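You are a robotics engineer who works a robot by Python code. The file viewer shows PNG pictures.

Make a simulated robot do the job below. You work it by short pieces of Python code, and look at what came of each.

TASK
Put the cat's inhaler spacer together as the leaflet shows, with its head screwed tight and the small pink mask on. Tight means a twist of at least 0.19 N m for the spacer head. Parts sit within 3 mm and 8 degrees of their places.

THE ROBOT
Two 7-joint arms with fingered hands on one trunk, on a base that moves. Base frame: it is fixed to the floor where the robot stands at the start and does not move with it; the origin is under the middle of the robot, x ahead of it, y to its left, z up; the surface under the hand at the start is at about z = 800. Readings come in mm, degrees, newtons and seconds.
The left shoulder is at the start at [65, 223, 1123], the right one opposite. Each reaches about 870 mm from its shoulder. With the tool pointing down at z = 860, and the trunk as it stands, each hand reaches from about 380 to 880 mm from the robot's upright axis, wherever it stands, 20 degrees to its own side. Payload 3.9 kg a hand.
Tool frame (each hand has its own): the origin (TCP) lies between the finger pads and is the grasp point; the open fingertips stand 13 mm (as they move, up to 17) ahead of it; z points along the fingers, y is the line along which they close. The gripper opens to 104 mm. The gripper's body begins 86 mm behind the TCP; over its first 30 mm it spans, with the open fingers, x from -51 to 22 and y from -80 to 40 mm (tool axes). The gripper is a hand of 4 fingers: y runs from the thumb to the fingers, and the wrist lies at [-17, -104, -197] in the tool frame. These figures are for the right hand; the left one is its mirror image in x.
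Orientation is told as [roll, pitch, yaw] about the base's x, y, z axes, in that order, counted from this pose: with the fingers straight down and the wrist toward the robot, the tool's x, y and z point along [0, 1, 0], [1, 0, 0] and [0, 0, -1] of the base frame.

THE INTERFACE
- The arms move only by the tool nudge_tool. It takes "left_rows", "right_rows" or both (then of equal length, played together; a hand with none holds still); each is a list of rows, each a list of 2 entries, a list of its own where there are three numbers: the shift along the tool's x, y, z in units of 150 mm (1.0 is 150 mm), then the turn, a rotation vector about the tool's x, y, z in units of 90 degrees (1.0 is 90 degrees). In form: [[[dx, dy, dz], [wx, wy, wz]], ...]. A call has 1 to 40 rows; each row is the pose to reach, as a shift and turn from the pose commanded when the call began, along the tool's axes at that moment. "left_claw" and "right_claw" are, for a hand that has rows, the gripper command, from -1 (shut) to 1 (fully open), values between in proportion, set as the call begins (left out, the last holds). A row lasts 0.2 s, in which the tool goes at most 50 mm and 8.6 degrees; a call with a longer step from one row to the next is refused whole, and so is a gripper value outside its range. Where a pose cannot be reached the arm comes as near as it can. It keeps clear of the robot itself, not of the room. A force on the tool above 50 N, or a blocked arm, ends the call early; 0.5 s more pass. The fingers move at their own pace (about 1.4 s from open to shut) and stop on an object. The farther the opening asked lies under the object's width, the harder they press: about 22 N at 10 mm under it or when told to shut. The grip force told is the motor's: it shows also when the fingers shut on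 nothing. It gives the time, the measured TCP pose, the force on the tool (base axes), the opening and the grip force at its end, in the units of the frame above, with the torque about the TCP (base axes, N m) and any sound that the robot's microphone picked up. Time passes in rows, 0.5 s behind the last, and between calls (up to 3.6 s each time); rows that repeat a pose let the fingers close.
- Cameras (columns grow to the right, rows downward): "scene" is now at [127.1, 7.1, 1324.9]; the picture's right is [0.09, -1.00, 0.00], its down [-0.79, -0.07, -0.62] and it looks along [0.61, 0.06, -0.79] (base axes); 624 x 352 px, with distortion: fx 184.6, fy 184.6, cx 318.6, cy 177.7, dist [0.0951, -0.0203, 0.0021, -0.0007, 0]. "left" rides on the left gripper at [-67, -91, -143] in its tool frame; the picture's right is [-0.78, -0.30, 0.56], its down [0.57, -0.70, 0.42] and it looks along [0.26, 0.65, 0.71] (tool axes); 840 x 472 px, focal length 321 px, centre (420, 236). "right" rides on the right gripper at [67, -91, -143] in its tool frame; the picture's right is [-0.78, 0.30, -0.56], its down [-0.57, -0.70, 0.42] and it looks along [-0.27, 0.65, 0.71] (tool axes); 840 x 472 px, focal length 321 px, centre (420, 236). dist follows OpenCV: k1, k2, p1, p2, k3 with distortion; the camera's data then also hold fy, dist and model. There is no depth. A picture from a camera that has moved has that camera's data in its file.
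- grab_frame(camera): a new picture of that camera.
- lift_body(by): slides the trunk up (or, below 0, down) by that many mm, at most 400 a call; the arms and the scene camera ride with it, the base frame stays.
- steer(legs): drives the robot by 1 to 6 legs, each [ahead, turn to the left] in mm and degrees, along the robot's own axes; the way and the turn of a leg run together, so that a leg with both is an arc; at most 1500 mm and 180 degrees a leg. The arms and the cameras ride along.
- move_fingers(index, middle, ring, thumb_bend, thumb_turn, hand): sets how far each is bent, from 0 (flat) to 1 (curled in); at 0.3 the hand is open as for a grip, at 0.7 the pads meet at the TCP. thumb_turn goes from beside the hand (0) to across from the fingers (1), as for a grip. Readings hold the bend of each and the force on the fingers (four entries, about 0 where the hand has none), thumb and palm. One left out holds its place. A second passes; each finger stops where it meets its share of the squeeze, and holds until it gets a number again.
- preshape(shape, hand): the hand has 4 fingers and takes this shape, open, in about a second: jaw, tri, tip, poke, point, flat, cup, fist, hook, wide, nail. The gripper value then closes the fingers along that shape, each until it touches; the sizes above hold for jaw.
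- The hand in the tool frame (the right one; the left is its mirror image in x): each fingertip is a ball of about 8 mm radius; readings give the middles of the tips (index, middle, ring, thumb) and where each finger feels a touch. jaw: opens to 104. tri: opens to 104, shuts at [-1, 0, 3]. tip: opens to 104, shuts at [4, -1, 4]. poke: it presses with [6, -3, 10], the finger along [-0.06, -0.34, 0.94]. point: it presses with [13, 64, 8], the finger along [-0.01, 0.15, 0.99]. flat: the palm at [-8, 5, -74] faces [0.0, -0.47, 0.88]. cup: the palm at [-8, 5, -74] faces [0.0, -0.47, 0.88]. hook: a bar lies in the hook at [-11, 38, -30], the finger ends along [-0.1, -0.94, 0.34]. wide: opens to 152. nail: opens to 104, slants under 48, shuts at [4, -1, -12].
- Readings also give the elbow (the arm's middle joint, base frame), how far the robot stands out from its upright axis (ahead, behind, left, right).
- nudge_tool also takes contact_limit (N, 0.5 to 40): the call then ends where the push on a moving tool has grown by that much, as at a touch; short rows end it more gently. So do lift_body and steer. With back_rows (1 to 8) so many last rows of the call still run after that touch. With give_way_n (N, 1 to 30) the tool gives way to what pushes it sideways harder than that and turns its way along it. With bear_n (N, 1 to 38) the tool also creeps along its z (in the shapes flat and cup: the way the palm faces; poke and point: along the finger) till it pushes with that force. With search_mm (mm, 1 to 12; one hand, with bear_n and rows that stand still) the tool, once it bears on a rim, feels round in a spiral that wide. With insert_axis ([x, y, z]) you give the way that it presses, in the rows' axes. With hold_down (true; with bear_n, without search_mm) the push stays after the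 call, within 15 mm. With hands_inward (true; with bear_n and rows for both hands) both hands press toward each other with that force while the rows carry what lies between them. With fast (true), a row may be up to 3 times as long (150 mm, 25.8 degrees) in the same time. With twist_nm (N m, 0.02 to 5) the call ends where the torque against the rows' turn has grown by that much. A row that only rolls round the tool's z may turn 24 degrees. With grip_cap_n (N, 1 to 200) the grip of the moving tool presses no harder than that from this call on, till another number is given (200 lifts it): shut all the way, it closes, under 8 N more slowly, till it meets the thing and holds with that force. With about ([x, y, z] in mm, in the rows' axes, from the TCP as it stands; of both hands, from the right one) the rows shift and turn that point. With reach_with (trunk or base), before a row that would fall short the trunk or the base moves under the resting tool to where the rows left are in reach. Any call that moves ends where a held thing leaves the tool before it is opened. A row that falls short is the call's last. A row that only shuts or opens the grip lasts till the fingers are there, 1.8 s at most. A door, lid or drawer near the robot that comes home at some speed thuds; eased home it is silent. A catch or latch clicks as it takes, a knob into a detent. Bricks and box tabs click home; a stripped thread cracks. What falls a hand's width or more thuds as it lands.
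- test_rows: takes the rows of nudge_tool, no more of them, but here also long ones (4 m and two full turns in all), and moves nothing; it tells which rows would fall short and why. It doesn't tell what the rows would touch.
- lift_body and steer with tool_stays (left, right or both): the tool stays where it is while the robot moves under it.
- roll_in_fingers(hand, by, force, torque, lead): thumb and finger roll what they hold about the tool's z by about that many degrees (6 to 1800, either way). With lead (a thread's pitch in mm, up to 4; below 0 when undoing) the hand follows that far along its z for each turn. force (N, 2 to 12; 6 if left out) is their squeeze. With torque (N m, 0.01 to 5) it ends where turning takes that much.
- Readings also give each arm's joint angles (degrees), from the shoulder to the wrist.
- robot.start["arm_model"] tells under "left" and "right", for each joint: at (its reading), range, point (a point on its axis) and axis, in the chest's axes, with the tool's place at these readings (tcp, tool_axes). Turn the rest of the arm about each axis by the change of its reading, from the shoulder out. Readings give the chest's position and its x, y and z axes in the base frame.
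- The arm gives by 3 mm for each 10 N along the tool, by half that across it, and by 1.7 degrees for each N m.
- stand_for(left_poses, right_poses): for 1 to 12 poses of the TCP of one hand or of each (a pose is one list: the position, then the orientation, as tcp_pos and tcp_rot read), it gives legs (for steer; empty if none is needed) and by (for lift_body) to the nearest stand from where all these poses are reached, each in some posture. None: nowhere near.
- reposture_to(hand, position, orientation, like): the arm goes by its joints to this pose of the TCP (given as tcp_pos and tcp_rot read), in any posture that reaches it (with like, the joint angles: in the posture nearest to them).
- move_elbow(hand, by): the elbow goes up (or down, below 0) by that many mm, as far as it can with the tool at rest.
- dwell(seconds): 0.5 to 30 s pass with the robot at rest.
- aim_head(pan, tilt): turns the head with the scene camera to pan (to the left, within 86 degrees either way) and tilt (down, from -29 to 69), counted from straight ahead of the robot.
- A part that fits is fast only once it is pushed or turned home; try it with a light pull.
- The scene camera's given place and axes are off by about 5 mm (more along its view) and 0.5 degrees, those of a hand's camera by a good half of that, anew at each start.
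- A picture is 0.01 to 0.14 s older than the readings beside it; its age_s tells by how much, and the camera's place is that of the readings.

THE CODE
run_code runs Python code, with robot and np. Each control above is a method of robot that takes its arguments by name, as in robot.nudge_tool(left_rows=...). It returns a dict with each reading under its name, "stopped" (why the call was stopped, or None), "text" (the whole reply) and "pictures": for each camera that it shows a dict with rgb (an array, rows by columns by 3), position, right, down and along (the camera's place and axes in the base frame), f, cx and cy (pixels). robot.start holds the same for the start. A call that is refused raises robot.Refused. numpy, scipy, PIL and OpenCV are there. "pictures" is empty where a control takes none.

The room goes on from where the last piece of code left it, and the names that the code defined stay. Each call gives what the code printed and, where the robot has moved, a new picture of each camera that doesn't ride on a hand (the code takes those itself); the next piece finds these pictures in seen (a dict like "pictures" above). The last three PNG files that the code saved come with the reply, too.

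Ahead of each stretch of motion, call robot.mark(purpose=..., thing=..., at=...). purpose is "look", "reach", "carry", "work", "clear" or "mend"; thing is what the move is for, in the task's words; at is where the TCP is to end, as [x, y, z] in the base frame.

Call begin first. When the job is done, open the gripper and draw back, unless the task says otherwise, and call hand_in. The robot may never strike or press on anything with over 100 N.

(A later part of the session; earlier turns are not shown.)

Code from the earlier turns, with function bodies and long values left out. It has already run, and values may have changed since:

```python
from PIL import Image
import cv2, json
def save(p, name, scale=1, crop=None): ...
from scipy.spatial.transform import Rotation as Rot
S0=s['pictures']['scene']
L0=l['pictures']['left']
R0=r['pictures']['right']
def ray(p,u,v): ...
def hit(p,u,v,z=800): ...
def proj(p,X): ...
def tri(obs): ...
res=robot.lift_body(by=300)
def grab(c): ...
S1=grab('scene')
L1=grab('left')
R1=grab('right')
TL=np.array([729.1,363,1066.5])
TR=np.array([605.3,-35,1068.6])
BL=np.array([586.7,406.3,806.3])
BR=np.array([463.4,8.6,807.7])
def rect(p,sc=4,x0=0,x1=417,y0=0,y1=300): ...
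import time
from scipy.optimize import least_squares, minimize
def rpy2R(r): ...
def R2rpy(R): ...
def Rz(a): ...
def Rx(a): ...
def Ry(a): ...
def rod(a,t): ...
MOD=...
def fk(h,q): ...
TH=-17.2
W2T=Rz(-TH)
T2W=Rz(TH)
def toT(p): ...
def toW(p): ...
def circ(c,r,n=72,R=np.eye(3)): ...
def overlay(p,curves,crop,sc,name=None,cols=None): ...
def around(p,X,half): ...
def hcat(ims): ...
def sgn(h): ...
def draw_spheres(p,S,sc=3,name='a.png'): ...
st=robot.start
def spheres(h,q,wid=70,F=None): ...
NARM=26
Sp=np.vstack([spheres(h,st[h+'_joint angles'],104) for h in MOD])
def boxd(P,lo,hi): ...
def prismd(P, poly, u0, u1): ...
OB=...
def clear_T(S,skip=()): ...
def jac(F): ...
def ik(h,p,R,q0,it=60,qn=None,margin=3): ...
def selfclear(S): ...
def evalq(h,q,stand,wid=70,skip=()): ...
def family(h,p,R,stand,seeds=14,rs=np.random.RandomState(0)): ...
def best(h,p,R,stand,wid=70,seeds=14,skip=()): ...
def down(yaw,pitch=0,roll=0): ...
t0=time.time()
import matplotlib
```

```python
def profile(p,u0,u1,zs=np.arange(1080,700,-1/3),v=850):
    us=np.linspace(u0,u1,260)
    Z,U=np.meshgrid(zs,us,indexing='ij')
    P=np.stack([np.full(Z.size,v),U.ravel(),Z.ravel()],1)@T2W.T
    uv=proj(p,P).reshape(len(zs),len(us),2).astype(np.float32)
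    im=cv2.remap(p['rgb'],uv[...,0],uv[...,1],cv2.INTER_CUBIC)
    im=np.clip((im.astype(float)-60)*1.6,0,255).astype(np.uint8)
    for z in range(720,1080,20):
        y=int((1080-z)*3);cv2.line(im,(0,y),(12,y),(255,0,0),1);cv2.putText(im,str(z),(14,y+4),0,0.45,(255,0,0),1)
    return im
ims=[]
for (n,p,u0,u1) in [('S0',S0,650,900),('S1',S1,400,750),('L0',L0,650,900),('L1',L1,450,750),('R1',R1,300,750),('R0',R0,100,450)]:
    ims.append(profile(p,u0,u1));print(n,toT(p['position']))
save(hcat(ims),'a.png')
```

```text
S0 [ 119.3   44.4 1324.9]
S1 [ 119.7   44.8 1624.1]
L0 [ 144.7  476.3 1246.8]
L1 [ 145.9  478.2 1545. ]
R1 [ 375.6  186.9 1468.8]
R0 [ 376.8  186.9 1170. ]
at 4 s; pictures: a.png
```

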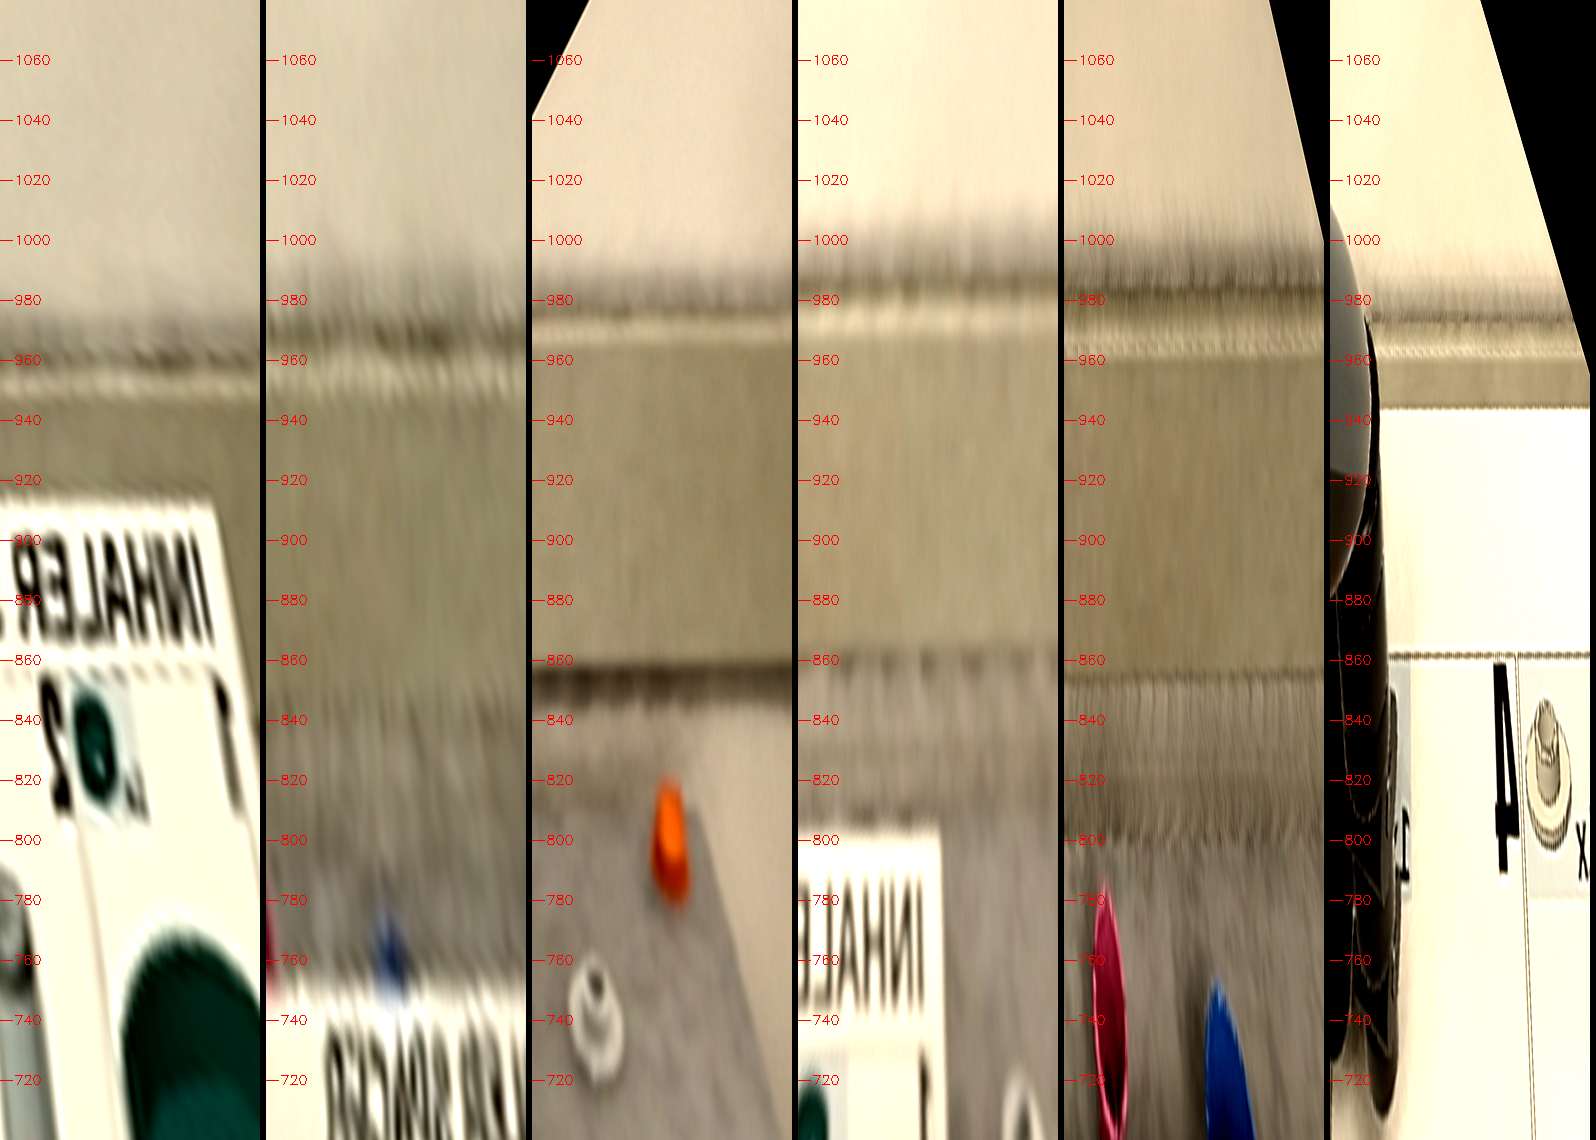

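```python
OB['wall']=lambda P:870-P[:,0]
OB['rail']=lambda P:boxd(P,[848,-2000,853],[900,940,963])
OB['absorber']=lambda P:np.minimum(boxd(P,[470,-105,800],[565,135,935]),np.minimum(boxd(P,[480,-70,800],[555,110,985]),boxd(P,[435,-65,800],[590,90,900])))
OB['tray']=lambda P:boxd(P,[575,575,800],[668,700,825])
def side(h,az,dip=0):
    z=np.array([np.cos(np.radians(az))*np.cos(np.radians(dip)),np.sin(np.radians(az))*np.cos(np.radians(dip)),-np.sin(np.radians(dip))])
    up=np.array([0,0,1.]);x=up-z*(up@z);x/=np.linalg.norm(x);x*=sgn(h)
    return np.stack([x,np.cross(z,x),z],1)
def lean(yaw,l): return down(yaw)@Ry(l)
print('tube')
for cz in (1150,1250):
  for az in (-30,-10,10,30,50,70):
    print(cz,az,best('right',[472,-167,865],side('right',az),(0,0,17.4,cz),100,12))
print('ring, right side grasp')
for stand in [(60,500,0,1200),(100,480,0,1200),(100,450,10,1250)]:
  for az in (20,40,60,80):
    print(stand,az,best('right',[447,714,872],side('right',az),stand,50,12))
print('valve')
print(lean(-90,20)[:,2])
for stand in [(60,500,0,1200),(100,480,0,1200),(150,500,0,1250)]:
  for yaw in (-90,-60,-40):
    print(stand,yaw,[best('left',[818,771,815],lean(yaw,l),stand,45,8) for l in (20,30)])
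```

```text
tube
1150 -30 (-13, 'absorber', [97, 18, -142, 117, 95, -110, -70])
1150 -10 (-4, 'absorber', [94, 17, -144, 107, -109, 112, 95])
1150 10 (1, 'absorber', [-20, 45, -45, 116, -74, -92, -159])
1150 30 (11, 'table', [-49, 22, -13, 139, 95, 36, 6])
1150 50 (11, 'table', [-30, 77, -36, 116, -88, -61, -124])
1150 70 (11, 'table', [-9, 96, -58, 131, 91, 63, 58])
1250 -30 (-15, 'self', [-10, 5, -29, 97, 91, 110, 4])
1250 -10 (-43, 'self', [-27, -4, -17, 86, -107, -77, -151])
1250 10 (1, 'absorber', [-25, 31, -36, 116, 98, 81, 13])
1250 30 (11, 'table', [-16, 57, -50, 119, 106, 80, 26])
1250 50 (11, 'table', [-23, 60, -41, 95, -101, -59, -116])
1250 70 (11, 'table', [-6, 74, -58, 90, -112, -61, -95])
ring, right side grasp
(60, 500, 0, 1200) 20 (-28, 'self', [24, -20, -85, 68, 112, 109, 2])
(60, 500, 0, 1200) 40 (-14, 'self', [44, -7, -112, 71, -38, -105, -151])
(60, 500, 0, 1200) 60 (-1, 'self', [22, 10, -88, 81, -76, -66, -160])
(60, 500, 0, 1200) 80 (18, 'table', [26, 23, -80, 107, 117, 43, 3])
(100, 480, 0, 1200) 20 None
(100, 480, 0, 1200) 40 (-17, 'self', [44, -13, -118, 69, -32, -110, -149])
(100, 480, 0, 1200) 60 (-40, 'self', [25, 6, -97, 80, -71, -75, -160])
(100, 480, 0, 1200) 80 (7, 'table', [35, 17, -99, 87, -74, -57, -150])
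(100, 450, 10, 1250) 20 None
(100, 450, 10, 1250) 40 (-37, 'self', [21, -13, -97, 49, -61, -98, -151])
(100, 450, 10, 1250) 60 (6, 'self', [43, -1, -117, 70, -43, -95, -143])
(100, 450, 10, 1250) 80 (6, 'table', [18, 15, -82, 76, -92, -50, -145])
valve
[ 0.3  0.  -0.9]
(60, 500, 0, 1200) -90 [None, None]
(60, 500, 0, 1200) -60 [(-13, 'rail', [51, 36, -41, 51, 77, -46, -60]), (-13, 'rail', [62, 51, -83, 66, 85, -18, -40])]
(60, 500, 0, 1200) -40 [(-17, 'rail', [47, 38, -48, 61, 53, -40, -19]), (-16, 'rail', [44, 39, -51, 66, 34, -37, -7])]
(100, 480, 0, 1200) -90 [(-4, 'rail', [56, 35, -35, 35, 95, -68, -106]), (1, 'rail', [45, 43, -36, 55, 98, -57, -104])]
(100, 480, 0, 1200) -60 [(-13, 'rail', [40, 44, -37, 68, 72, -47, -54]), (-13, 'rail', [62, 60, -89, 79, 72, -13, -24])]
(100, 480, 0, 1200) -40 [(-17, 'rail', [38, 45, -43, 74, 49, -42, -15]), (-16, 'rail', [35, 45, -46, 78, 31, -39, -5])]
(150, 500, 0, 1250) -90 [(-4, 'rail', [74, 1, 129, 56, 130, 81, 20]), (1, 'rail', [30, 27, 1, 45, -108, 66, 53])]
(150, 500, 0, 1250) -60 [(-13, 'rail', [29, 44, -36, 78, 64, -43, -48]), (-13, 'rail', [20, 3, 10, 80, 26, -61, -79])]
(150, 500, 0, 1250) -40 [(-17, 'rail', [28, 44, -41, 82, 37, -40, -9]), (-16, 'rail', [25, 42, -43, 83, 18, -38, 0])]
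at 4 s; pictures: none, as the robot has not moved
```

```python
def nullwalk(h,q,step=5,n=40):
    """sample the self-motion curve through q"""
    F=fk(h,q);p,R=F[0],F[1];out=[]
    for sg in (-1,1):
        qq=np.array(q,float);prev=None;part=[]
        for i in range(n):
            v=np.linalg.svd(jac(fk(h,qq)))[2][-1]
            if prev is None: v=v*np.sign(v[2])*sg
            elif v@prev<0: v=-v
            prev=v
            q2,e=ik(h,p,R,qq+v*step,it=8)
            if e>0.5 or np.linalg.norm(q2-qq)<step*0.4: break
            qq=q2;part.append(qq)
        out=part[::-1]+[np.array(q,float)] if sg<0 else out+part
    return out
def armclear(h,q,stand,wid=70,n=NARM-6):
    v,u,hd,cz=stand
    S=spheres(h,q,wid);sc=selfclear(S)
    S[:,:3]=S[:,:3]@Rz(hd).T+[v,u,cz]
    c=clear_T(S[:n]);m={k:x.min() for k,x in c.items()};m['self']=sc
    k=min(m,key=m.get);return round(m[k]),k
def toC(p,R,stand):
    v,u,hd,cz=stand
    return Rz(-hd)@(np.array(p,float)-[v,u,cz]),Rz(-hd)@R
def scan(h,p,R,stand,q0,wid=70):
    q,e=ik(h,*toC(p,R,stand),q0)
    if e>0.5: return None
    W=nullwalk(h,q,8,20);c=[armclear(h,x,stand,wid) for x in W]
    i=int(np.argmax([x[0] for x in c]))
    return c[i],np.round(W[i]).astype(int).tolist(),sum(x[0]>15 for x in c),len(c)
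t0=time.time()
for stand in [(150,480,0,1300),(150,480,0,1350),(190,480,0,1300),(190,480,0,1350),(150,450,15,1300),(150,450,15,1350),(120,420,25,1300),(120,500,20,1300)]:
    print(stand)
    print('  head',scan('right',[747,205,818],down(-60),stand,[50,39,-86,61,-146,64,-60]))
    print('  mask',scan('right',[778,351,830],down(-60),stand,[50,39,-86,61,-146,64,-60]))
    print('  screw',[scan('right',[447,714,915],down(y),stand,[50,39,-86,90,-120,64,-90]) for y in (0,40)])
    print('  hold',[best('left',[447,714,865],side('left',a),stand,50,8) for a in (-120,-90,-60)])
print(time.time()-t0)
```

```text
(150, 480, 0, 1300)
  head ((60, 'leaf1'), [90, 30, -142, 65, -95, 45, -53], 11, 18)
  mask ((71, 'wall'), [91, 10, -144, 48, -76, 53, -60], 15, 19)
  screw [((42, 'self'), [119, -20, -107, 78, -102, 65, -50], 14, 14), ((39, 'self'), [130, -15, -113, 91, -119, 37, -60], 17, 18)]
  hold [(11, 'table', [13, 63, -82, 70, 7, 80, 109]), (11, 'table', [18, 70, -90, 77, -138, -74, -81]), (11, 'table', [20, 66, -110, 85, -99, -86, -106])]
(150, 480, 0, 1350)
  head ((59, 'leaf1'), [82, 25, -144, 55, -93, 43, -54], 12, 17)
  mask ((69, 'leaf1'), [80, 6, -143, 35, -78, 54, -63], 15, 17)
  screw [((42, 'self'), [97, -20, -106, 73, -120, 74, -54], 10, 10), ((39, 'self'), [121, -20, -117, 85, -125, 38, -58], 15, 15)]
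  hold [(11, 'table', [-5, 32, -5, 60, 124, -96, -32]), (11, 'table', [-20, 42, -17, 73, 158, -68, -47]), (11, 'table', [23, 54, -120, 70, -90, -93, -102])]
(190, 480, 0, 1300)
  head ((72, 'leaf1'), [92, 32, -143, 76, -103, 46, -43], 12, 19)
  mask ((67, 'wall'), [80, 25, -112, 62, -113, 70, -52], 15, 19)
  screw [((20, 'self'), [109, -20, -101, 81, -112, 77, -49], 11, 11), ((1, 'self'), [139, -20, -109, 94, -116, 36, -52], 0, 18)]
  hold [(11, 'table', [16, 67, -93, 77, 13, 79, 101]), (11, 'table', [-33, 45, -27, 82, -13, 66, 115]), (11, 'table', [3, 68, -91, 86, -110, -82, -106])]
(190, 480, 0, 1350)
  head ((72, 'leaf1'), [85, 27, -144, 66, -101, 44, -43], 13, 17)
  mask ((68, 'wall'), [72, 20, -108, 52, -119, 68, -54], 16, 17)
  screw [((20, 'self'), [87, -20, -102, 77, -131, 84, -54], 8, 8), ((1, 'self'), [117, -20, -112, 89, -128, 47, -59], 0, 13)]
  hold [(11, 'table', [-12, 17, 16, 68, 103, -108, -27]), (11, 'table', [33, 53, -130, 60, -111, -93, -91]), (11, 'table', [-24, 52, -46, 75, -143, -67, -90])]
(150, 450, 15, 1300)
  head ((76, 'leaf1'), [89, 47, -144, 79, -104, 47, -40], 14, 21)
  mask ((67, 'wall'), [68, 43, -96, 67, -123, 76, -52], 15, 19)
  screw [((73, 'self'), [124, -16, -117, 80, -89, 60, -44], 18, 18), ((75, 'self'), [126, -8, -118, 95, -117, 41, -54], 19, 20)]
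  hold [(11, 'table', [5, 18, 6, 66, 103, -109, -17]), (11, 'table', [-16, 26, 1, 85, 122, -76, -20]), (11, 'table', [-5, 61, -55, 85, -143, -53, -84])]
(150, 450, 15, 1350)
  head ((76, 'leaf1'), [81, 41, -144, 69, -103, 43, -39], 15, 20)
  mask ((68, 'leaf1'), [61, 37, -91, 58, -129, 74, -54], 17, 18)
  screw [((73, 'self'), [113, -19, -119, 74, -97, 62, -43], 14, 14), ((75, 'self'), [124, -18, -124, 88, -120, 37, -46], 17, 17)]
  hold [(11, 'table', [40, 28, -106, 18, -161, -102, -55]), (11, 'table', [-6, 28, -24, 52, -38, 78, 128]), (11, 'table', [3, 54, -66, 70, -140, -61, -85])]
(120, 420, 25, 1300)
  head ((76, 'leaf1'), [86, 56, -144, 79, -104, 46, -40], 16, 23)
  mask ((67, 'wall'), [62, 51, -90, 67, -124, 77, -53], 16, 20)
  screw [((130, 'self'), [112, -4, -117, 80, -96, 66, -45], 22, 22), ((130, 'self'), [118, 2, -121, 95, -119, 44, -57], 21, 22)]
  hold [(11, 'table', [39, 20, -31, 21, 124, -107, -35]), (11, 'table', [6, 29, -29, 53, -41, 77, 138]), (11, 'table', [-18, 22, -6, 91, 127, -49, -24])]
(120, 500, 20, 1300)
  head ((68, 'leaf1'), [84, 59, -143, 76, -107, 43, -47], 14, 22)
  mask ((68, 'wall'), [69, 54, -103, 68, -118, 68, -54], 16, 21)
  screw [((83, 'self'), [126, -7, -123, 94, -92, 54, -35], 21, 23), ((95, 'self'), [126, 0, -124, 107, -129, 42, -40], 21, 24)]
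  hold [(11, 'table', [21, 29, -53, 42, -37, 90, 134]), (11, 'table', [21, 53, -84, 81, 22, 56, 103]), (11, 'table', [-23, 29, -18, 97, 147, -37, -42])]
7.861501216888428
at 4 s; pictures: none, as the robot has not moved
```

```python
CUR=dict(res)
def upd(r):
    for k,v in r.items():
        if k!='pictures': CUR[k]=v
    return r
def pose(h): return np.array(CUR[h+'_tcp_pos'],float),rpy2R(CUR[h+'_tcp_rot'])
def poseT(h):
    p,R=pose(h);return W2T@p,W2T@R
def standT():
    c=toT(CUR['chest position']);ax=np.array(CUR['chest axes'][0])
    return (c[0],c[1],np.degrees(np.arctan2(ax[1],ax[0]))-TH,c[2])
def bez(C,t):
    C=[np.array(c,float) for c in C]
    while len(C)>1: C=[a*(1-t)+b*t for a,b in zip(C,C[1:])]
    return C[0]
def rbez(Rs,t):
    while len(Rs)>1: Rs=[a@Rot.from_rotvec(Rot.from_matrix(a.T@b).as_rotvec()*t).as_matrix() for a,b in zip(Rs,Rs[1:])]
    return Rs[0]
def ang(A,B): return np.degrees(Rot.from_matrix(A.T@B).magnitude())
def dense(segs,p0,R0):
    """segs: list of (list of position control points, list of rotation control points)"""
    out=[(p0,R0)]
    for Cs,Rs in segs:
        p,R=out[-1]
        for t in np.linspace(0,1,61)[1:]: out.append((bez([p]+list(Cs),t),rbez([R]+list(Rs),t)))
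    return out
def timed(D,vmax=40,wmax=7.5,n=None):
    s=np.r_[0,np.cumsum([max(np.linalg.norm(b[0]-a[0])/vmax,ang(a[1],b[1])/wmax,1e-9) for a,b in zip(D,D[1:])])]
    if n is None: n=max(int(np.ceil(s[-1]+1.9)),2)
    w=np.ones(n)
    if n>=4: w[0]=0.5;w[-1]=0.3;w[-2]=0.65
    elif n>=2: w[-1]=0.6
    ts=np.cumsum(w)/w.sum()*s[-1];out=[]
    for t in ts:
        i=int(np.clip(np.searchsorted(s,t)-1,0,len(D)-2));f=(t-s[i])/(s[i+1]-s[i])
        out.append((D[i][0]*(1-f)+D[i+1][0]*f,rbez([D[i][1],D[i+1][1]],f)))
    return out
def torows(P,p0,R0):
    return [[(R0.T@(p-p0)/150).tolist(),(Rot.from_matrix(R0.T@R).as_rotvec()/(np.pi/2)).tolist()] for p,R in P]
def plan(h,segs,vmax=40,wmax=7.5,n=None,start=None):
    p0,R0=start if start else poseT(h)
    P=timed(dense(segs,p0,R0),vmax,wmax,n)
    return P,torows(P,p0,R0)
def simpath(h,P,stand=None,q=None,wid=70,skip=(),verbose=True):
    stand=stand or standT();q=np.array(CUR[h+'_joint angles'] if q is None else q,float);Q=[]
    for i,(p,R) in enumerate(P):
        q,e=ik(h,*toC(p,R,stand),q);Q.append(q)
        m=evalq(h,q,stand,wid,skip);ks=sorted(m,key=m.get)[:2]
        if verbose and (i%verbose==0 or i==len(P)-1 or e>0.5): print(i,np.round(p),np.round(q).astype(int),'err %.1f'%e if e>0.5 else '',[(k,round(m[k])) for k in ks])
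    return Q
def show(r,hs=('left','right')):
    print('t',r['t'],'stopped',r['stopped'],'stand',np.round(standT(),1))
    for h in hs:
        p,R=poseT(h)
        print(h,'T',p,'rpyT',R2rpy(R),'F',np.round(W2T@np.array(r[h+'_wrist_force']),1),'M',r[h+'_wrist_torque'],'w',r[h+'_gripper_width'],'g',r[h+'_gripper_force'],'ff',r[h+'_finger forces'],'q',r[h+'_joint angles'])
    known=('t:','left_','right_','trunk travel','robot x','stands out','chest','head pan')
    for ln in r['text'].split('\n'):
        if not ln.startswith(known) or 'touch' in ln: print('  >',ln)
for stand in [(130,470,15,1240),(130,470,15,1270),(120,480,10,1250)]:
    print(stand)
    print('  ring',[scan('right',[447,714,872],side('right',a),stand,[22,10,-88,81,-76,-66,-150],50) for a in (75,90)])
    print('  valve',[scan('left',[818,771,815],lean(y,35),stand,[45,43,-36,55,98,-57,-104],45) for y in (-60,-80)])
    print('  head',scan('right',[747,205,818],down(-60),stand,[50,39,-86,61,-146,64,-60]))
    print('  mask',scan('right',[778,351,830],down(-60),stand,[50,39,-86,61,-146,64,-60]))
st1=(0,0,17.2,1255)
p0,R0_=poseT('right');p0=p0+[0,0,1255-1421.5]
Rg=side('right',60);tube=np.array([472,-167,868.])
P,rows=plan('right',[([[330,0,1130],[340,-300,1000],tube-Rg[:,2]*110+[0,0,15]],[Rg,Rg])],start=(p0,R0_))
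Q=simpath('right',P,st1,wid=104,verbose=2)
print(robot.test_rows(right_rows=rows))
```

```text
(130, 470, 15, 1240)
  ring [((0, 'self'), [73, -5, -144, 90, -15, -107, -119], 0, 32), ((-16, 'table'), [72, 5, -143, 90, -36, -94, -120], 0, 28)]
  valve [((142, 'tray'), [39, 19, -33, 61, 49, -39, -65], 40, 40), ((119, 'rail'), [51, 25, -43, 49, 90, -44, -103], 33, 33)]
  head ((65, 'leaf1'), [96, 56, -144, 84, -103, 49, -48], 12, 23)
  mask ((67, 'wall'), [86, 46, -117, 72, -105, 69, -52], 14, 21)
(130, 470, 15, 1270)
  ring [((13, 'self'), [64, -4, -143, 82, -21, -104, -121], 0, 29), ((-9, 'self'), [-9, 15, -49, 86, -154, -23, -111], 0, 27)]
  valve [((143, 'rail'), [41, 19, -38, 55, 54, -33, -68], 41, 41), ((112, 'rail'), [54, 21, -46, 36, 99, -42, -113], 31, 31)]
  head ((68, 'leaf1'), [92, 52, -144, 79, -103, 46, -47], 13, 22)
  mask ((67, 'wall'), [83, 43, -118, 67, -106, 67, -52], 14, 20)
(120, 480, 10, 1250)
  ring [((10, 'self'), [71, -6, -144, 86, -20, -102, -120], 0, 30), ((-5, 'table'), [-6, 16, -51, 89, -154, -19, -109], 0, 27)]
  valve [((142, 'self'), [35, 20, -27, 63, 45, -39, -65], 41, 41), ((120, 'rail'), [50, 34, -53, 53, 100, -38, -101], 34, 34)]
  head ((58, 'leaf1'), [95, 48, -143, 75, -98, 47, -53], 10, 21)
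  mask ((69, 'wall'), [96, 28, -142, 61, -80, 54, -57], 13, 20)
0 [ 475.  142. 1158.] [  83   53  -55  113 -116   92 -104]  [('leaf1', 90), ('absorber', 163)]
2 [ 445.  106. 1149.] [  74   66  -50  131 -119   86  -89]  [('leaf1', 111), ('self', 129)]
4 [ 418.   62. 1136.] [ -35  135   58  140 -114   49  -57]  [('self', 72), ('absorber', 133)]
5 [ 406.   37. 1128.] [ -35  132   58  140 -110   50  -58] err 32.0 [('self', 73), ('absorber', 131)]
6 [ 395.   10. 1118.] [ -35  132   58  140 -110   50  -54] err 66.8 [('self', 73), ('absorber', 131)]
7 [ 385.  -19. 1106.] [ -35  131   58  140 -110   50  -51] err 104.3 [('self', 74), ('absorber', 131)]
8 [ 376.  -50. 1093.] [ -35  130   58  140 -110   50  -47] err 143.9 [('self', 75), ('absorber', 133)]
9 [ 369.  -83. 1077.] [ -35  128   58  140 -110   50  -45] err 185.1 [('self', 77), ('absorber', 137)]
10 [ 365. -115. 1060.] [-35  79  58 140 -91  72 -96] err 184.7 [('self', 152), ('absorber', 166)]
11 [ 363. -147. 1042.] [ -51    4   28  140  -96   54 -159] err 68.1 [('self', 22), ('absorber', 97)]
12 [ 363. -178. 1021.] [ -51   -6   33  141  -97   60 -159] err 75.0 [('self', -23), ('absorber', 117)]
13 [ 366. -207.  999.] [ -57   -6   30  138  -94   51 -159] err 82.3 [('self', -17), ('absorber', 133)]
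14 [ 373. -233.  973.] [ -54   -6   32  132  -91   52 -159] err 90.3 [('self', -20), ('absorber', 152)]
15 [ 383. -254.  944.] [ -51   -6   33  125  -90   51 -159] err 97.1 [('self', -24), ('table', 134)]
16 [ 399. -265.  913.] [ -47   -6   33  120  -91   49 -159] err 103.2 [('self', -26), ('table', 103)]
17 [ 411. -264.  892.] [ -45   -6   31  117  -93   47 -159] err 106.5 [('self', -28), ('table', 84)]
18 [ 417. -262.  883.] [ -45   -6   31  116  -94   47 -159] err 108.2 [('self', -28), ('table', 79)]
{'stopped': None, 'text': 'right hand would fall short: row 5, 6, 7, 8, 9, 10, 11, 12, 13, 14, 15, 16, 17, 18, 19 (row 5: joint 4 at its end (1 is at the shoulder); short by 13.0 mm and 3.0 degrees; another posture of the arm reaches the last pose; with reach_with the robot looks for a place from which the rows are in reach)\nright fingertips at the last pose, as now bent (base frame): [[362.0, -416.0, 1062.0], [363.0, -416.0, 1039.0], [360.0, -418.0, 1015.0], [279.0, -330.0, 1050.0]]', 'right hand would fall short': 'row 5, 6, 7, 8, 9, 10, 11, 12, 13, 14, 15, 16, 17, 18, 19 (row 5: joint 4 at its end (1 is at the shoulder); short by 13.0 mm and 3.0 degrees; another posture of the arm reaches the last pose; with reach_with the robot looks for a place from which the rows are in reach)', 'right fingertips at the last pose, as now bent (base frame)': [[362.0, -416.0, 1062.0], [363.0, -416.0, 1039.0], [360.0, -418.0, 1015.0], [279.0, -330.0, 1050.0]], 'pictures': {}}
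at 4 s; pictures: scene
```

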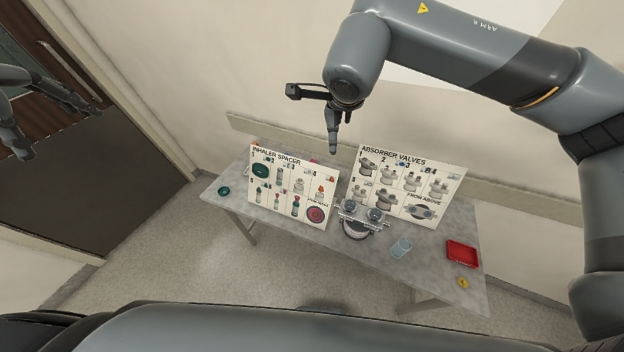

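```python
def jm(h,q):
    r=MOD[h]['rng'];return np.minimum(q-r[:,0],r[:,1]-q).min()
def scan2(h,p,R,stand,q0,wid=70):
    q,e=ik(h,*toC(p,R,stand),q0)
    if e>0.5: return (-99,)
    W=nullwalk(h,q,10,14);c=[min(armclear(h,x,stand,wid)[0],2*jm(h,x)) for x in W]
    i=int(np.argmax(c))
    return round(c[i]),np.round(W[i]).astype(int).tolist()
t0=time.time()
for v in (30,80):
  for u in (480,560):
    for hd in (0,15):
      for cz in (1180,1250):
        stand=(v,u,hd,cz)
        print(stand,[scan2('right',[447,714,872],side('right',a),stand,[22,10,-88,81,-76,-66,-150],50) for a in (60,75,90)],'| valve',scan2('left',[818,771,815],lean(-70,35),stand,[45,43,-36,55,98,-57,-104],45))
print(time.time()-t0)
```

```text
(30, 480, 0, 1180) [(28, [81, -7, -132, 87, -11, -98, -126]), (29, [23, 14, -78, 83, -83, -41, -156]), (9, [12, 14, -52, 89, -156, -5, -96])] | valve (97, [56, 43, -55, 50, 97, -33, -82])
(30, 480, 0, 1250) [(45, [47, 0, -115, 66, -47, -81, -140]), (21, [29, 11, -87, 68, -87, -48, -139]), (10, [16, 12, -57, 74, -155, -17, -95])] | valve (-99,)
(30, 480, 15, 1180) [(42, [47, 19, -105, 91, -46, -93, -151]), (29, [22, 27, -78, 93, -76, -55, -157]), (6, [-2, 19, -38, 99, -159, -4, -98])] | valve (-99,)
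(30, 480, 15, 1250) [(56, [39, 14, -105, 75, -53, -87, -144]), (23, [23, 23, -81, 78, -83, -56, -144]), (8, [1, 18, -42, 85, -159, -16, -96])] | valve (-99,)
(30, 560, 0, 1180) [(28, [75, 8, -132, 98, -25, -100, -129]), (26, [27, 30, -83, 95, -81, -45, -150]), (15, [12, 29, -52, 99, -153, -7, -91])] | valve (113, [64, 43, -77, 59, 94, -21, -60])
(30, 560, 0, 1250) [(45, [52, 12, -121, 80, -47, -87, -136]), (19, [42, 24, -104, 80, -74, -61, -134]), (14, [13, 25, -56, 85, -157, -18, -87])] | valve (71, [57, 28, -59, 38, 96, -26, -84])
(30, 560, 15, 1180) [(28, [50, 31, -114, 103, -48, -98, -145]), (27, [14, 41, -73, 103, -83, -51, -151]), (12, [-6, 34, -37, 107, -154, -8, -93])] | valve (-99,)
(30, 560, 15, 1250) [(45, [37, 28, -107, 87, -58, -89, -142]), (21, [15, 36, -77, 88, -91, -53, -139]), (10, [-2, 32, -43, 93, -152, -20, -95])] | valve (-99,)
(80, 480, 0, 1180) [(-22, [92, -18, -138, 93, 7, -106, -115]), (17, [86, -5, -137, 94, -20, -94, -121]), (4, [3, 14, -53, 95, -158, -4, -101])] | valve (142, [41, 50, -45, 73, 78, -35, -67])
(80, 480, 0, 1250) [(5, [72, -18, -144, 76, -5, -101, -120]), (23, [29, 11, -95, 73, -82, -56, -144]), (6, [7, 12, -57, 81, -159, -16, -98])] | valve (118, [46, 46, -57, 61, 92, -25, -78])
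(80, 480, 15, 1180) [(0, [67, 7, -127, 96, -20, -112, -135]), (24, [18, 26, -81, 96, -79, -59, -160]), (2, [-10, 17, -40, 104, -161, -5, -103])] | valve (89, [63, 26, -61, 46, 95, -34, -83])
(80, 480, 15, 1250) [(22, [49, 7, -121, 79, -37, -102, -138]), (25, [14, 21, -79, 81, -90, -56, -148]), (4, [-6, 17, -43, 90, -161, -16, -101])] | valve (-99,)
(80, 560, 0, 1180) [(-22, [85, -4, -140, 104, -9, -112, -118]), (17, [75, 13, -135, 102, -40, -93, -129]), (10, [3, 29, -52, 105, -155, -7, -95])] | valve (134, [44, 46, -52, 77, 63, -32, -48])
(80, 560, 0, 1250) [(5, [69, -4, -143, 87, -19, -106, -121]), (21, [33, 25, -101, 85, -80, -61, -140]), (9, [7, 27, -58, 90, -153, -19, -96])] | valve (129, [55, 45, -80, 67, 74, -12, -43])
(80, 560, 15, 1180) [(-20, [57, 23, -125, 106, -40, -111, -142]), (5, [77, 19, -143, 110, -32, -108, -123]), (9, [-15, 32, -37, 113, -158, -9, -96])] | valve (97, [73, 26, -87, 54, 100, -20, -63])
(80, 560, 15, 1250) [(6, [56, 14, -133, 92, -32, -111, -129]), (22, [16, 36, -86, 91, -88, -62, -143]), (8, [-10, 31, -43, 98, -157, -20, -97])] | valve (38, [64, 5, -50, 21, 91, -31, -96])
7.719956874847412
at 4 s; pictures: none, as the robot has not moved
```

```python
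def fkT(h,q,stand):
    p,R,_,_=fk(h,q);v,u,hd,cz=stand
    return Rz(hd)@p+[v,u,cz],Rz(hd)@R
def jdense(h,qs,stand,start,end=None):
    """Bezier in joint space, blended so that it starts (and ends) at the given poses"""
    D=[fkT(h,bez(qs,t),stand) for t in np.linspace(0,1,81)]
    end=end or D[-1]
    d0=start[0]-D[0][0];r0=Rot.from_matrix(start[1]@D[0][1].T).as_rotvec()
    d1=end[0]-D[-1][0];r1=Rot.from_matrix(end[1]@D[-1][1].T).as_rotvec()
    return [(p+d0*(1-t)+d1*t,Rot.from_rotvec(r0*(1-t)+r1*t).as_matrix()@R) for (p,R),t in zip(D,np.linspace(0,1,81))]
st1=(0,0,17.2,1221.5)
for az in (40,50,60):
    Rg=side('right',az)
    q,e=ik('right',*toC(tube,Rg,st1),[-23,60,-41,95,-101,-59,-116])
    print(az,e)
    for x in nullwalk('right',q,14,10)[::2]:
        m=evalq('right',x,st1,104);ks=sorted(m,key=m.get)[:3]
        print('   ',np.round(x).astype(int),[(k,round(m[k])) for k in ks],np.round(fk('right',x)[2][3]))
```

```text
40 8.817664736064639e-05
    [  46   67 -131  107  -51 -107 -114] [('table', 14), ('absorber', 31), ('self', 85)] [ 217. -464.  -83.]
    [  31   72 -113  106  -60  -99 -120] [('table', 14), ('absorber', 31), ('self', 85)] [ 168. -482.  -94.]
    [  15   73  -93  106  -67  -91 -124] [('table', 14), ('absorber', 31), ('self', 85)] [ 122. -489. -106.]
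    [  -1   71  -73  105  -75  -83 -127] [('table', 14), ('absorber', 31), ('self', 85)] [  74. -488. -120.]
    [ -16   66  -54  104  -83  -73 -129] [('table', 14), ('absorber', 31), ('self', 85)] [  24. -475. -137.]
    [ -28   56  -37  104  -93  -61 -129] [('table', 14), ('absorber', 31), ('self', 85)] [ -30. -447. -158.]
    [ -36   44  -23  104 -106  -49 -127] [('table', 14), ('absorber', 31), ('self', 85)] [ -77. -403. -180.]
    [ -41   31  -11  105 -122  -37 -119] [('table', 14), ('absorber', 31), ('self', 85)] [-108. -350. -198.]
    [ -44   20   -3  107 -141  -28 -107] [('table', 14), ('absorber', 31), ('self', 82)] [-124. -301. -209.]
    [ -45   11    3  110 -161  -23  -92] [('table', 14), ('absorber', 31), ('self', 44)] [-129. -261. -216.]
50 0.010335748660715044
    [  50   69 -136  104  -60 -101 -110] [('table', 14), ('absorber', 41), ('leaf2', 107)] [ 219. -469.  -65.]
    [  35   75 -117  104  -68  -93 -114] [('table', 14), ('absorber', 41), ('leaf2', 107)] [ 171. -488.  -73.]
    [  19   77  -97  104  -75  -85 -117] [('table', 14), ('absorber', 41), ('leaf2', 107)] [ 128. -496.  -83.]
    [   3   77  -77  103  -81  -77 -119] [('table', 14), ('absorber', 41), ('leaf2', 107)] [  86. -498.  -95.]
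    [ -13   72  -57  103  -88  -68 -119] [('table', 14), ('absorber', 41), ('leaf2', 107)] [  40. -491. -110.]
    [ -26   64  -39  102  -98  -58 -119] [('table', 14), ('absorber', 41), ('leaf2', 107)] [  -9. -472. -130.]
    [ -35   53  -23  102 -111  -46 -115] [('table', 14), ('absorber', 41), ('leaf2', 107)] [ -57. -438. -153.]
    [ -40   41  -11  104 -128  -36 -106] [('table', 14), ('absorber', 41), ('leaf2', 107)] [ -92. -395. -175.]
    [ -43   31   -2  106 -147  -28  -94] [('table', 14), ('absorber', 41), ('leaf2', 107)] [-113. -354. -191.]
    [ -44   25    2  109 -161  -24  -83] [('table', 14), ('absorber', 41), ('leaf2', 107)] [-121. -327. -200.]
60 6.673266655322616e-05
    [  54   71 -141  100  -68  -96 -104] [('table', 14), ('absorber', 50), ('leaf2', 102)] [ 223. -471.  -49.]
    [  40   78 -121  100  -77  -87 -107] [('table', 14), ('absorber', 50), ('leaf2', 102)] [ 177. -490.  -55.]
    [  24   81 -101  100  -83  -80 -109] [('table', 14), ('absorber', 50), ('leaf2', 102)] [ 136. -500.  -64.]
    [   8   81  -80  100  -89  -73 -109] [('table', 14), ('absorber', 50), ('leaf2', 102)] [  98. -503.  -74.]
    [  -8   78  -60  100  -96  -65 -109] [('table', 14), ('absorber', 50), ('leaf2', 102)] [  58. -500.  -87.]
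    [ -22   71  -41  100 -105  -56 -107] [('table', 14), ('absorber', 50), ('leaf2', 102)] [  14. -489. -106.]
    [ -32   61  -24  100 -119  -46 -102] [('table', 14), ('absorber', 50), ('leaf2', 102)] [ -32. -465. -129.]
    [ -38   51  -12  102 -135  -36  -92] [('table', 14), ('absorber', 50), ('leaf2', 102)] [ -69. -432. -152.]
    [ -41   41   -3  105 -155  -30  -79] [('table', 14), ('absorber', 50), ('leaf2', 102)] [ -94. -397. -172.]
at 4 s; pictures: none, as the robot has not moved
```

```python
Rg=side('right',50);tube=np.array([472,-167,868.])
pre=tube-Rg[:,2]*75+[0,0,40]
robot.mark(purpose='reach',thing='spacer tube',at=toW(tube).tolist())
r=upd(robot.lift_body(by=-200));show(r)
stn=standT();q0=np.array(CUR['right_joint angles'])
qg,e=ik('right',*toC(pre,Rg,stn),[0,77,-75,103,-81,-77,-119]);print(qg,e)
D=jdense('right',[q0,(q0+qg)/2+[10,0,0,-10,0,0,0],qg],stn,poseT('right'),(pre,Rg))
P=timed(D,42,7.5);rows=torows(P,*poseT('right'))
Q=simpath('right',P,wid=104,verbose=2)
print(robot.test_rows(right_rows=rows)['text'])
```

```text
t 7.5 stopped None stand [  -0.    -0.5   17.2 1224.1]
left T [ 211.5  567.9 1203.8] rpyT [ 0.   0.  17.2] F [-0.6  0.   0.6] M [-0.01, 0.04, 0.02] w 103.9 g 0.1 ff [0.0, 0.1, 0.1, 0.0, 0.1, 0.0] q [-14.0, 65.7, 59.4, 128.7, 84.7, -103.6, 15.4]
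right T [ 482.8  150.1 1128.3] rpyT [ 0.  -0.1 17.2] F [-0.3  0.1 -0.3] M [0.03, 0.0, 0.0] w 103.5 g 0.1 ff [0.0, 0.0, 0.1, 0.0, 0.0, 0.0] q [84.8, 50.5, -56.9, 108.7, -115.8, 93.1, -108.1]
[  -5.9   89.4  -76.2  111.2  -84.8  -83.3 -112.3] 9.140760910486037e-05
0 [ 487.  156. 1117.] [  82   51  -56  108 -116   89 -108]  [('leaf1', 44), ('absorber', 121)]
2 [ 500.  172. 1073.] [  71   53  -54  107 -114   73 -110]  [('leaf1', 3), ('absorber', 81)]
4 [ 511.  176. 1036.] [  59   56  -52  106 -112   57 -112]  [('leaf1', -28), ('absorber', 61)]
6 [ 521.  166. 1005.] [  47   59  -50  105 -109   40 -114]  [('leaf1', -37), ('absorber', 22)]
8 [530. 139. 977.] [  34   62  -48  104 -104   22 -118]  [('leaf1', -27), ('absorber', -17)]
10 [535.  92. 952.] [  15   60  -42  104  -79    5 -147]  [('absorber', -53), ('leaf1', 29)]
12 [530.  26. 928.] [ -19    9    3  104 -103   39 -166] err 30.1 [('absorber', -58), ('self', 46)]
13 [523. -12. 919.] [ -23   24   -6  108  -88   21 -166] err 17.4 [('absorber', -41), ('table', 61)]
14 [512. -50. 911.] [ -29   24   -4  111  -86   17 -166] err 28.4 [('absorber', -15), ('table', 60)]
15 [499. -87. 906.] [ -34   24    0  114  -86   17 -166] err 40.8 [('absorber', -11), ('table', 72)]
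16 [ 483. -124.  903.] [ -40   24    3  117  -86   17 -166] err 54.9 [('absorber', 23), ('table', 79)]
17 [ 465. -159.  902.] [ -47   24    1  121  -82    5 -166] err 59.4 [('absorber', 33), ('table', 78)]
18 [ 445. -193.  904.] [ -53   24    3  124  -81    1 -166] err 69.5 [('absorber', 56), ('table', 84)]
19 [ 431. -215.  906.] [ -57   24    5  126  -79    1 -166] err 76.3 [('absorber', 76), ('table', 89)]
20 [ 424. -224.  908.] [ -59   24    6  127  -78    1 -166] err 79.7 [('absorber', 86), ('table', 92)]
every row is in reach
right fingertips at the last pose, as now bent (base frame): [[372.0, -388.0, 919.0], [374.0, -388.0, 896.0], [370.0, -390.0, 872.0], [306.0, -289.0, 907.0]]
at 8 s; pictures: scene
```

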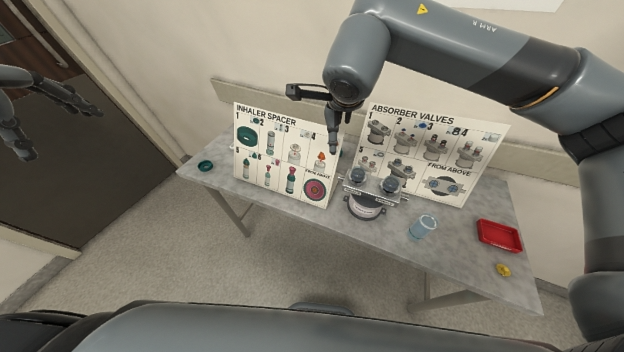

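```python
def allclear(h,q,stand,wid,skip=(),extra=None,F=None):
    v,u,hd,cz=stand
    F=F or fk(h,q)
    S=spheres(h,q,wid,F);sc=selfclear(S)
    S[:,:3]=S[:,:3]@Rz(hd).T+[v,u,cz]
    c=[(f(S[:,:3])-S[:,3]).min() for k,f in OB.items() if k not in skip]
    if extra is not None: c.append((np.linalg.norm(S[:,None,:3]-extra[None,:,:3],axis=2)-S[:,None,3]-extra[None,:,3]).min())
    return np.array(c+[sc])
def optpath(h,q0,q1,stand,wid=104,want=45,nc=2,init=None,skip=(),extra=None,N=15,nfev=14,wj=1.0):
    ts=np.linspace(0,1,N);rng=MOD[h]['rng']
    c0=allclear(h,q0,stand,wid,skip,extra);c1=allclear(h,q1,stand,wid,skip,extra)
    def f(x):
        qs=[q0]+list(x.reshape(nc,7))+[q1];Q=np.array([bez(qs,t) for t in ts]);r=[];Fs=[fk(h,q) for q in Q]
        for t,q,F in list(zip(ts,Q,Fs))[1:-1]:
            w=np.minimum(want,np.minimum(c0+t*200,c1+(1-t)*200))
            r+=list(3*np.maximum(0,w-allclear(h,q,stand,wid,skip,extra,F)))
            r+=list(4*np.maximum(0,12-np.minimum(q-rng[:,0],rng[:,1]-q)))
        for a,b in zip(Fs,Fs[1:]): r+=list(b[0]-a[0])+[3*ang(a[1],b[1])]
        return np.r_[r,wj*np.diff(Q,axis=0).ravel()]
    x0=np.array(init if init is not None else [q0+(q1-q0)*(k+1)/(nc+1) for k in range(nc)]).ravel()
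    s=least_squares(f,x0,max_nfev=nfev,diff_step=None,x_scale=10)
    return [q0]+list(s.x.reshape(nc,7))+[q1]
def report(h,qs,stand,wid,n=11):
    for t in np.linspace(0,1,n):
        q=bez(qs,t);m=evalq(h,q,stand,wid);ks=sorted(m,key=m.get)[:2]
        print('%.1f'%t,np.round(fkT(h,q,stand)[0]),np.round(q).astype(int),[(k,round(m[k])) for k in ks])
t0=time.time()
qs=optpath('right',q0,qg,stn,want=60)
report('right',qs,stn,104);print(time.time()-t0)
D=jdense('right',qs,stn,poseT('right'),(pre,Rg))
P=timed(D,42,7.5);rows=torows(P,*poseT('right'))
Q=simpath('right',P,wid=104,verbose=2)
# chain the later poses on, as seen from the chest
def rel(p,R,stand,now):
    pc,Rc=toC(p,R,stand);return Rz(now[2])@pc+[now[0],now[1],now[3]],Rz(now[2])@Rc
stA=(40,520,0,stn[3])
later=[(tube,Rg),(tube+[-60,0,50],Rg),rel([447,714,920],side('right',65),stA,stn),rel([447,714,870],side('right',65),stA,stn)]
print(robot.test_rows(right_rows=torows(P+later,*poseT('right')))['text'])
```

```text
0.0 [ 482.  149. 1128.] [  85   50  -57  109 -116   93 -108] [('leaf1', 59), ('absorber', 134)]
0.1 [ 468.  135. 1120.] [  64   63  -43  120 -112   73 -106] [('leaf1', 56), ('absorber', 112)]
0.2 [ 449.  119. 1102.] [  45   74  -36  128 -110   49 -109] [('leaf1', 64), ('absorber', 92)]
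0.3 [ 420.  103. 1076.] [  29   83  -34  133 -110   23 -116] [('absorber', 70), ('leaf1', 80)]
0.4 [ 389.   80. 1054.] [  16   89  -38  136 -111   -3 -124] [('absorber', 58), ('leaf1', 105)]
0.5 [ 367.   43. 1038.] [   5   94  -44  136 -112  -28 -131] [('absorber', 60), ('self', 75)]
0.6 [ 357.  -10. 1023.] [  -3   97  -52  133 -111  -50 -138] [('self', 58), ('absorber', 58)]
0.7 [ 354.  -72. 1004.] [  -8   98  -61  129 -109  -68 -141] [('absorber', 54), ('self', 62)]
0.8 [ 357. -134.  979.] [ -10   97  -69  124 -105  -81 -138] [('absorber', 74), ('self', 83)]
0.9 [ 375. -186.  947.] [  -9   94  -74  118  -97  -86 -129] [('table', 108), ('absorber', 110)]
1.0 [ 424. -224.  908.] [  -6   89  -76  111  -85  -83 -112] [('table', 55), ('absorber', 114)]
9.70948839187622
0 [ 480.  149. 1127.] [  83   52  -55  110 -115   90 -107]  [('leaf1', 58), ('absorber', 131)]
2 [ 472.  141. 1124.] [  72   61  -49  117 -112   77 -105]  [('leaf1', 56), ('absorber', 118)]
4 [ 460.  127. 1112.] [  58   72  -43  125 -110   58 -106]  [('leaf1', 59), ('absorber', 102)]
6 [ 434.  111. 1087.] [  41   82  -39  132 -110   32 -110]  [('leaf1', 72), ('absorber', 79)]
8 [ 397.   88. 1059.] [  21   89  -37  136 -119    4 -112]  [('absorber', 59), ('leaf1', 98)]
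10 [ 367.   44. 1038.] [ -15   85  -19  136 -129  -17 -117]  [('absorber', 60), ('self', 75)]
12 [ 356.  -20. 1020.] [ -38   82  -13  133 -128  -39 -126]  [('self', 57), ('absorber', 57)]
14 [355. -93. 997.] [ -53   78  -11  127 -126  -54 -129]  [('absorber', 62), ('self', 68)]
16 [ 363. -159.  966.] [ -59   74  -12  121 -122  -60 -125]  [('absorber', 89), ('self', 95)]
18 [ 389. -202.  933.] [ -56   69  -14  114 -116  -59 -117]  [('table', 89), ('absorber', 123)]
20 [ 418. -222.  911.] [ -51   66  -17  110 -110  -55 -110]  [('table', 59), ('absorber', 117)]
21 [ 424. -224.  908.] [ -50   65  -17  110 -109  -55 -108]  [('table', 55), ('absorber', 114)]
every row is in reach
right fingertips at the last pose, as now bent (base frame): [[461.0, 171.0, 881.0], [462.0, 172.0, 858.0], [460.0, 168.0, 834.0], [352.0, 220.0, 869.0]]
at 8 s; pictures: scene
```

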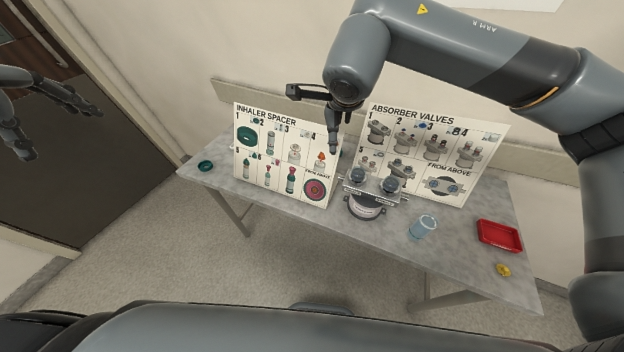

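```python
OB['tube']=lambda P:boxd(P,[448,-191,800],[496,-143,912])
print([round(evalq('right',q,stn,104)['tube']) for q in Q])
assert min(evalq('right',q,stn,104)['tube'] for q in Q)>12
robot.mark(purpose='reach',thing='spacer tube',at=toW(tube).tolist())
r=upd(robot.nudge_tool(right_rows=rows));show(r);print(list(r['pictures']))
R2=grab('right');S2=grab('scene');save(R2,'r.png',2)
print(r['right_elbow'],r['stands out'])
```

```text
[306, 300, 296, 295, 292, 275, 249, 217, 184, 157, 129, 118, 112, 97, 85, 63, 42, 29, 39, 51, 59, 62]
t 12.3 stopped None stand [   0.7   -0.2   17.2 1221.7]
left T [ 211.6  568.2 1203.6] rpyT [ 0.   0.  17.2] F [0.3 0.5 1. ] M [0.01, -0.03, 0.0] w 103.9 g 0.2 ff [0.0, 0.0, 0.1, 0.1, 0.0, 0.0] q [-13.8, 66.0, 59.5, 128.5, 84.9, -103.7, 15.5]
right T [ 422.5 -224.7  906.4] rpyT [ 90.1   0.1 -40. ] F [ 0.8 -0.3 -0.5] M [0.01, 0.0, 0.05] w 103.6 g 0.1 ff [0.0, 0.1, 0.1, 0.0, 0.1, 0.0] q [-46.0, 72.3, -24.6, 109.7, -102.7, -61.2, -110.4]
  > right joints allow a turn about the tool's z of: [140.0, -120.0]
[]
[-52.8, -483.7, 1161.4] [448.0, 235.0, 562.0, 556.0]
at 12 s; pictures: scene, r.png
```

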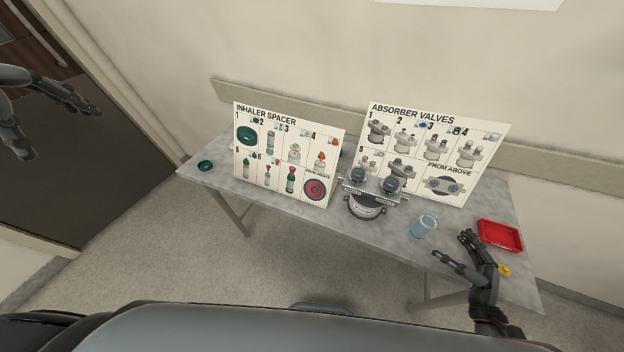

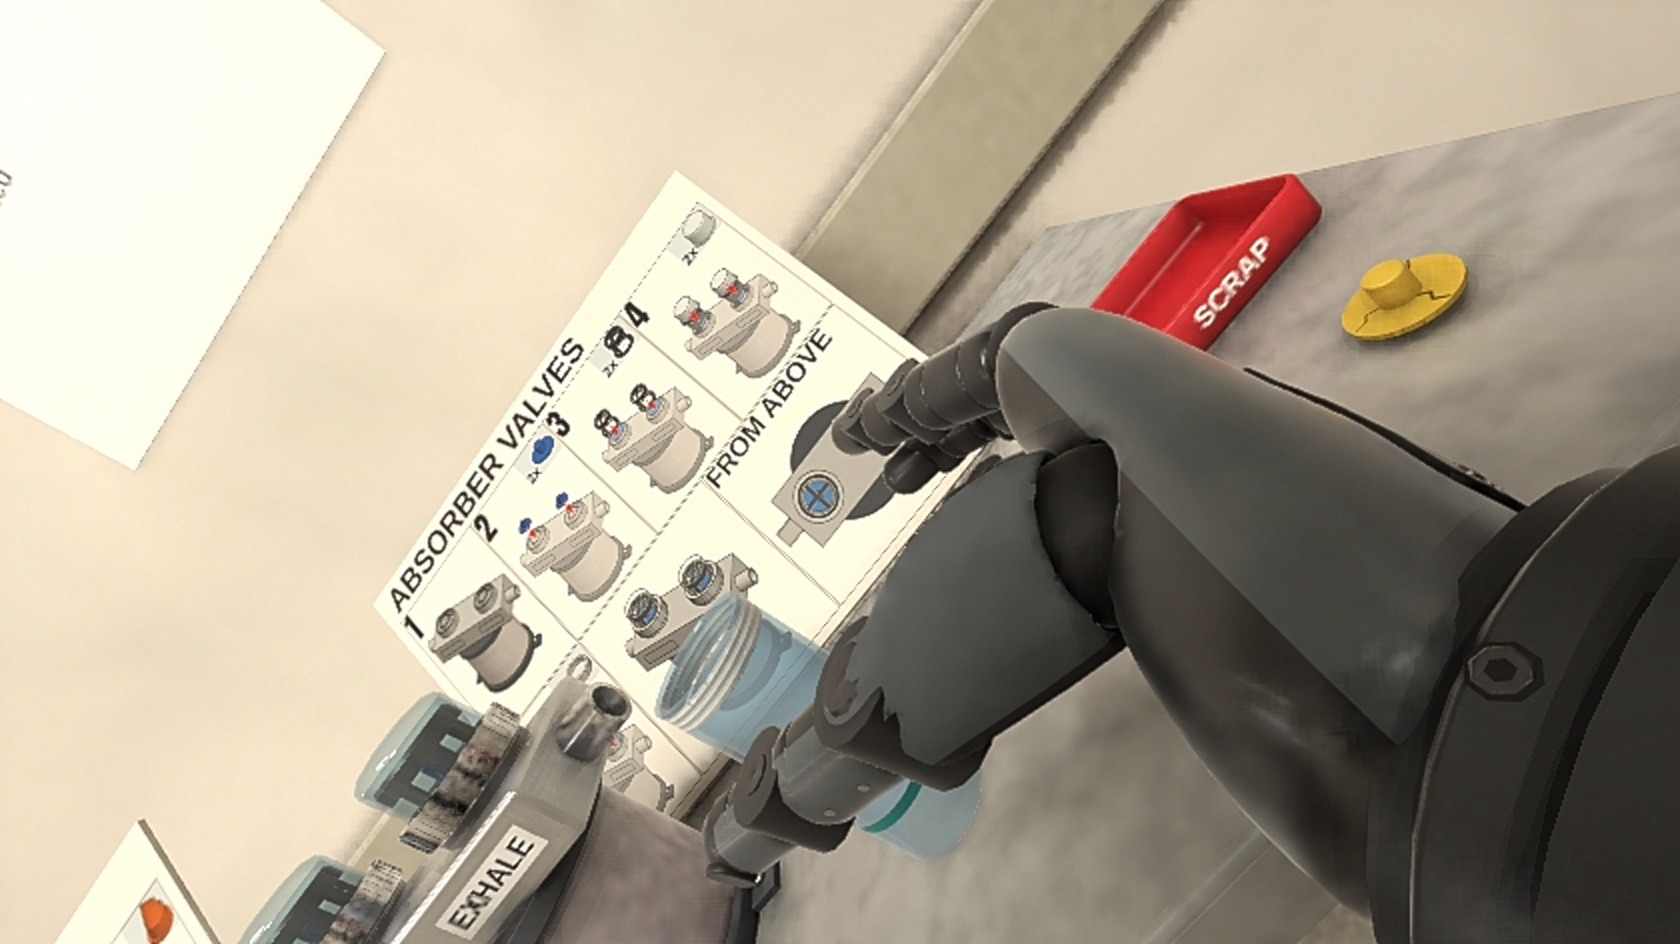

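```python
def circT(c,r,n=72): return circ(c,r,n)@T2W.T
def tubecv(c,r=24,L=110): 
    c=np.array(c,float);return [circT(c,r),circT(c+[0,0,L],r),circT(c+[0,0,23],r)]
print(toT(tri([(S0,380+480/7,130+515/7),(S1,190+1291/6,110+800/6),(R2,700/2,655/2)])[0]))
def grid(p,crop,sc,name,curves=(),step=10):
    im=overlay(p,curves,crop,sc);x0,y0=max(int(crop[0]),0),max(int(crop[1]),0)
    for x in range((x0//step+1)*step,int(crop[2]),step):
        X=int((x-x0+0.5)*sc);cv2.line(im,(X,0),(X,8),(255,255,0),1);cv2.putText(im,str(x),(X-12,20),0,0.4,(255,255,0),1)
    for y in range((y0//step+1)*step,int(crop[3]),step):
        Y=int((y-y0+0.5)*sc);cv2.line(im,(0,Y),(8,Y),(255,255,0),1);cv2.putText(im,str(y),(10,Y+4),0,0.4,(255,255,0),1)
    if name: Image.fromarray(im).save(name)
    return im
_=grid(R2,(315,280,505,440),8,'a.png',tubecv([472,-167,800]))
save(hcat([overlay(p,tubecv([472,-167,800]),around(p,toW([472,-167,860]),25),11) for p in (S0,S2,S1)]),'b.png')
```

```text
[ 469.6 -163.4  910.5]
at 12 s; pictures: a.png, b.png
```

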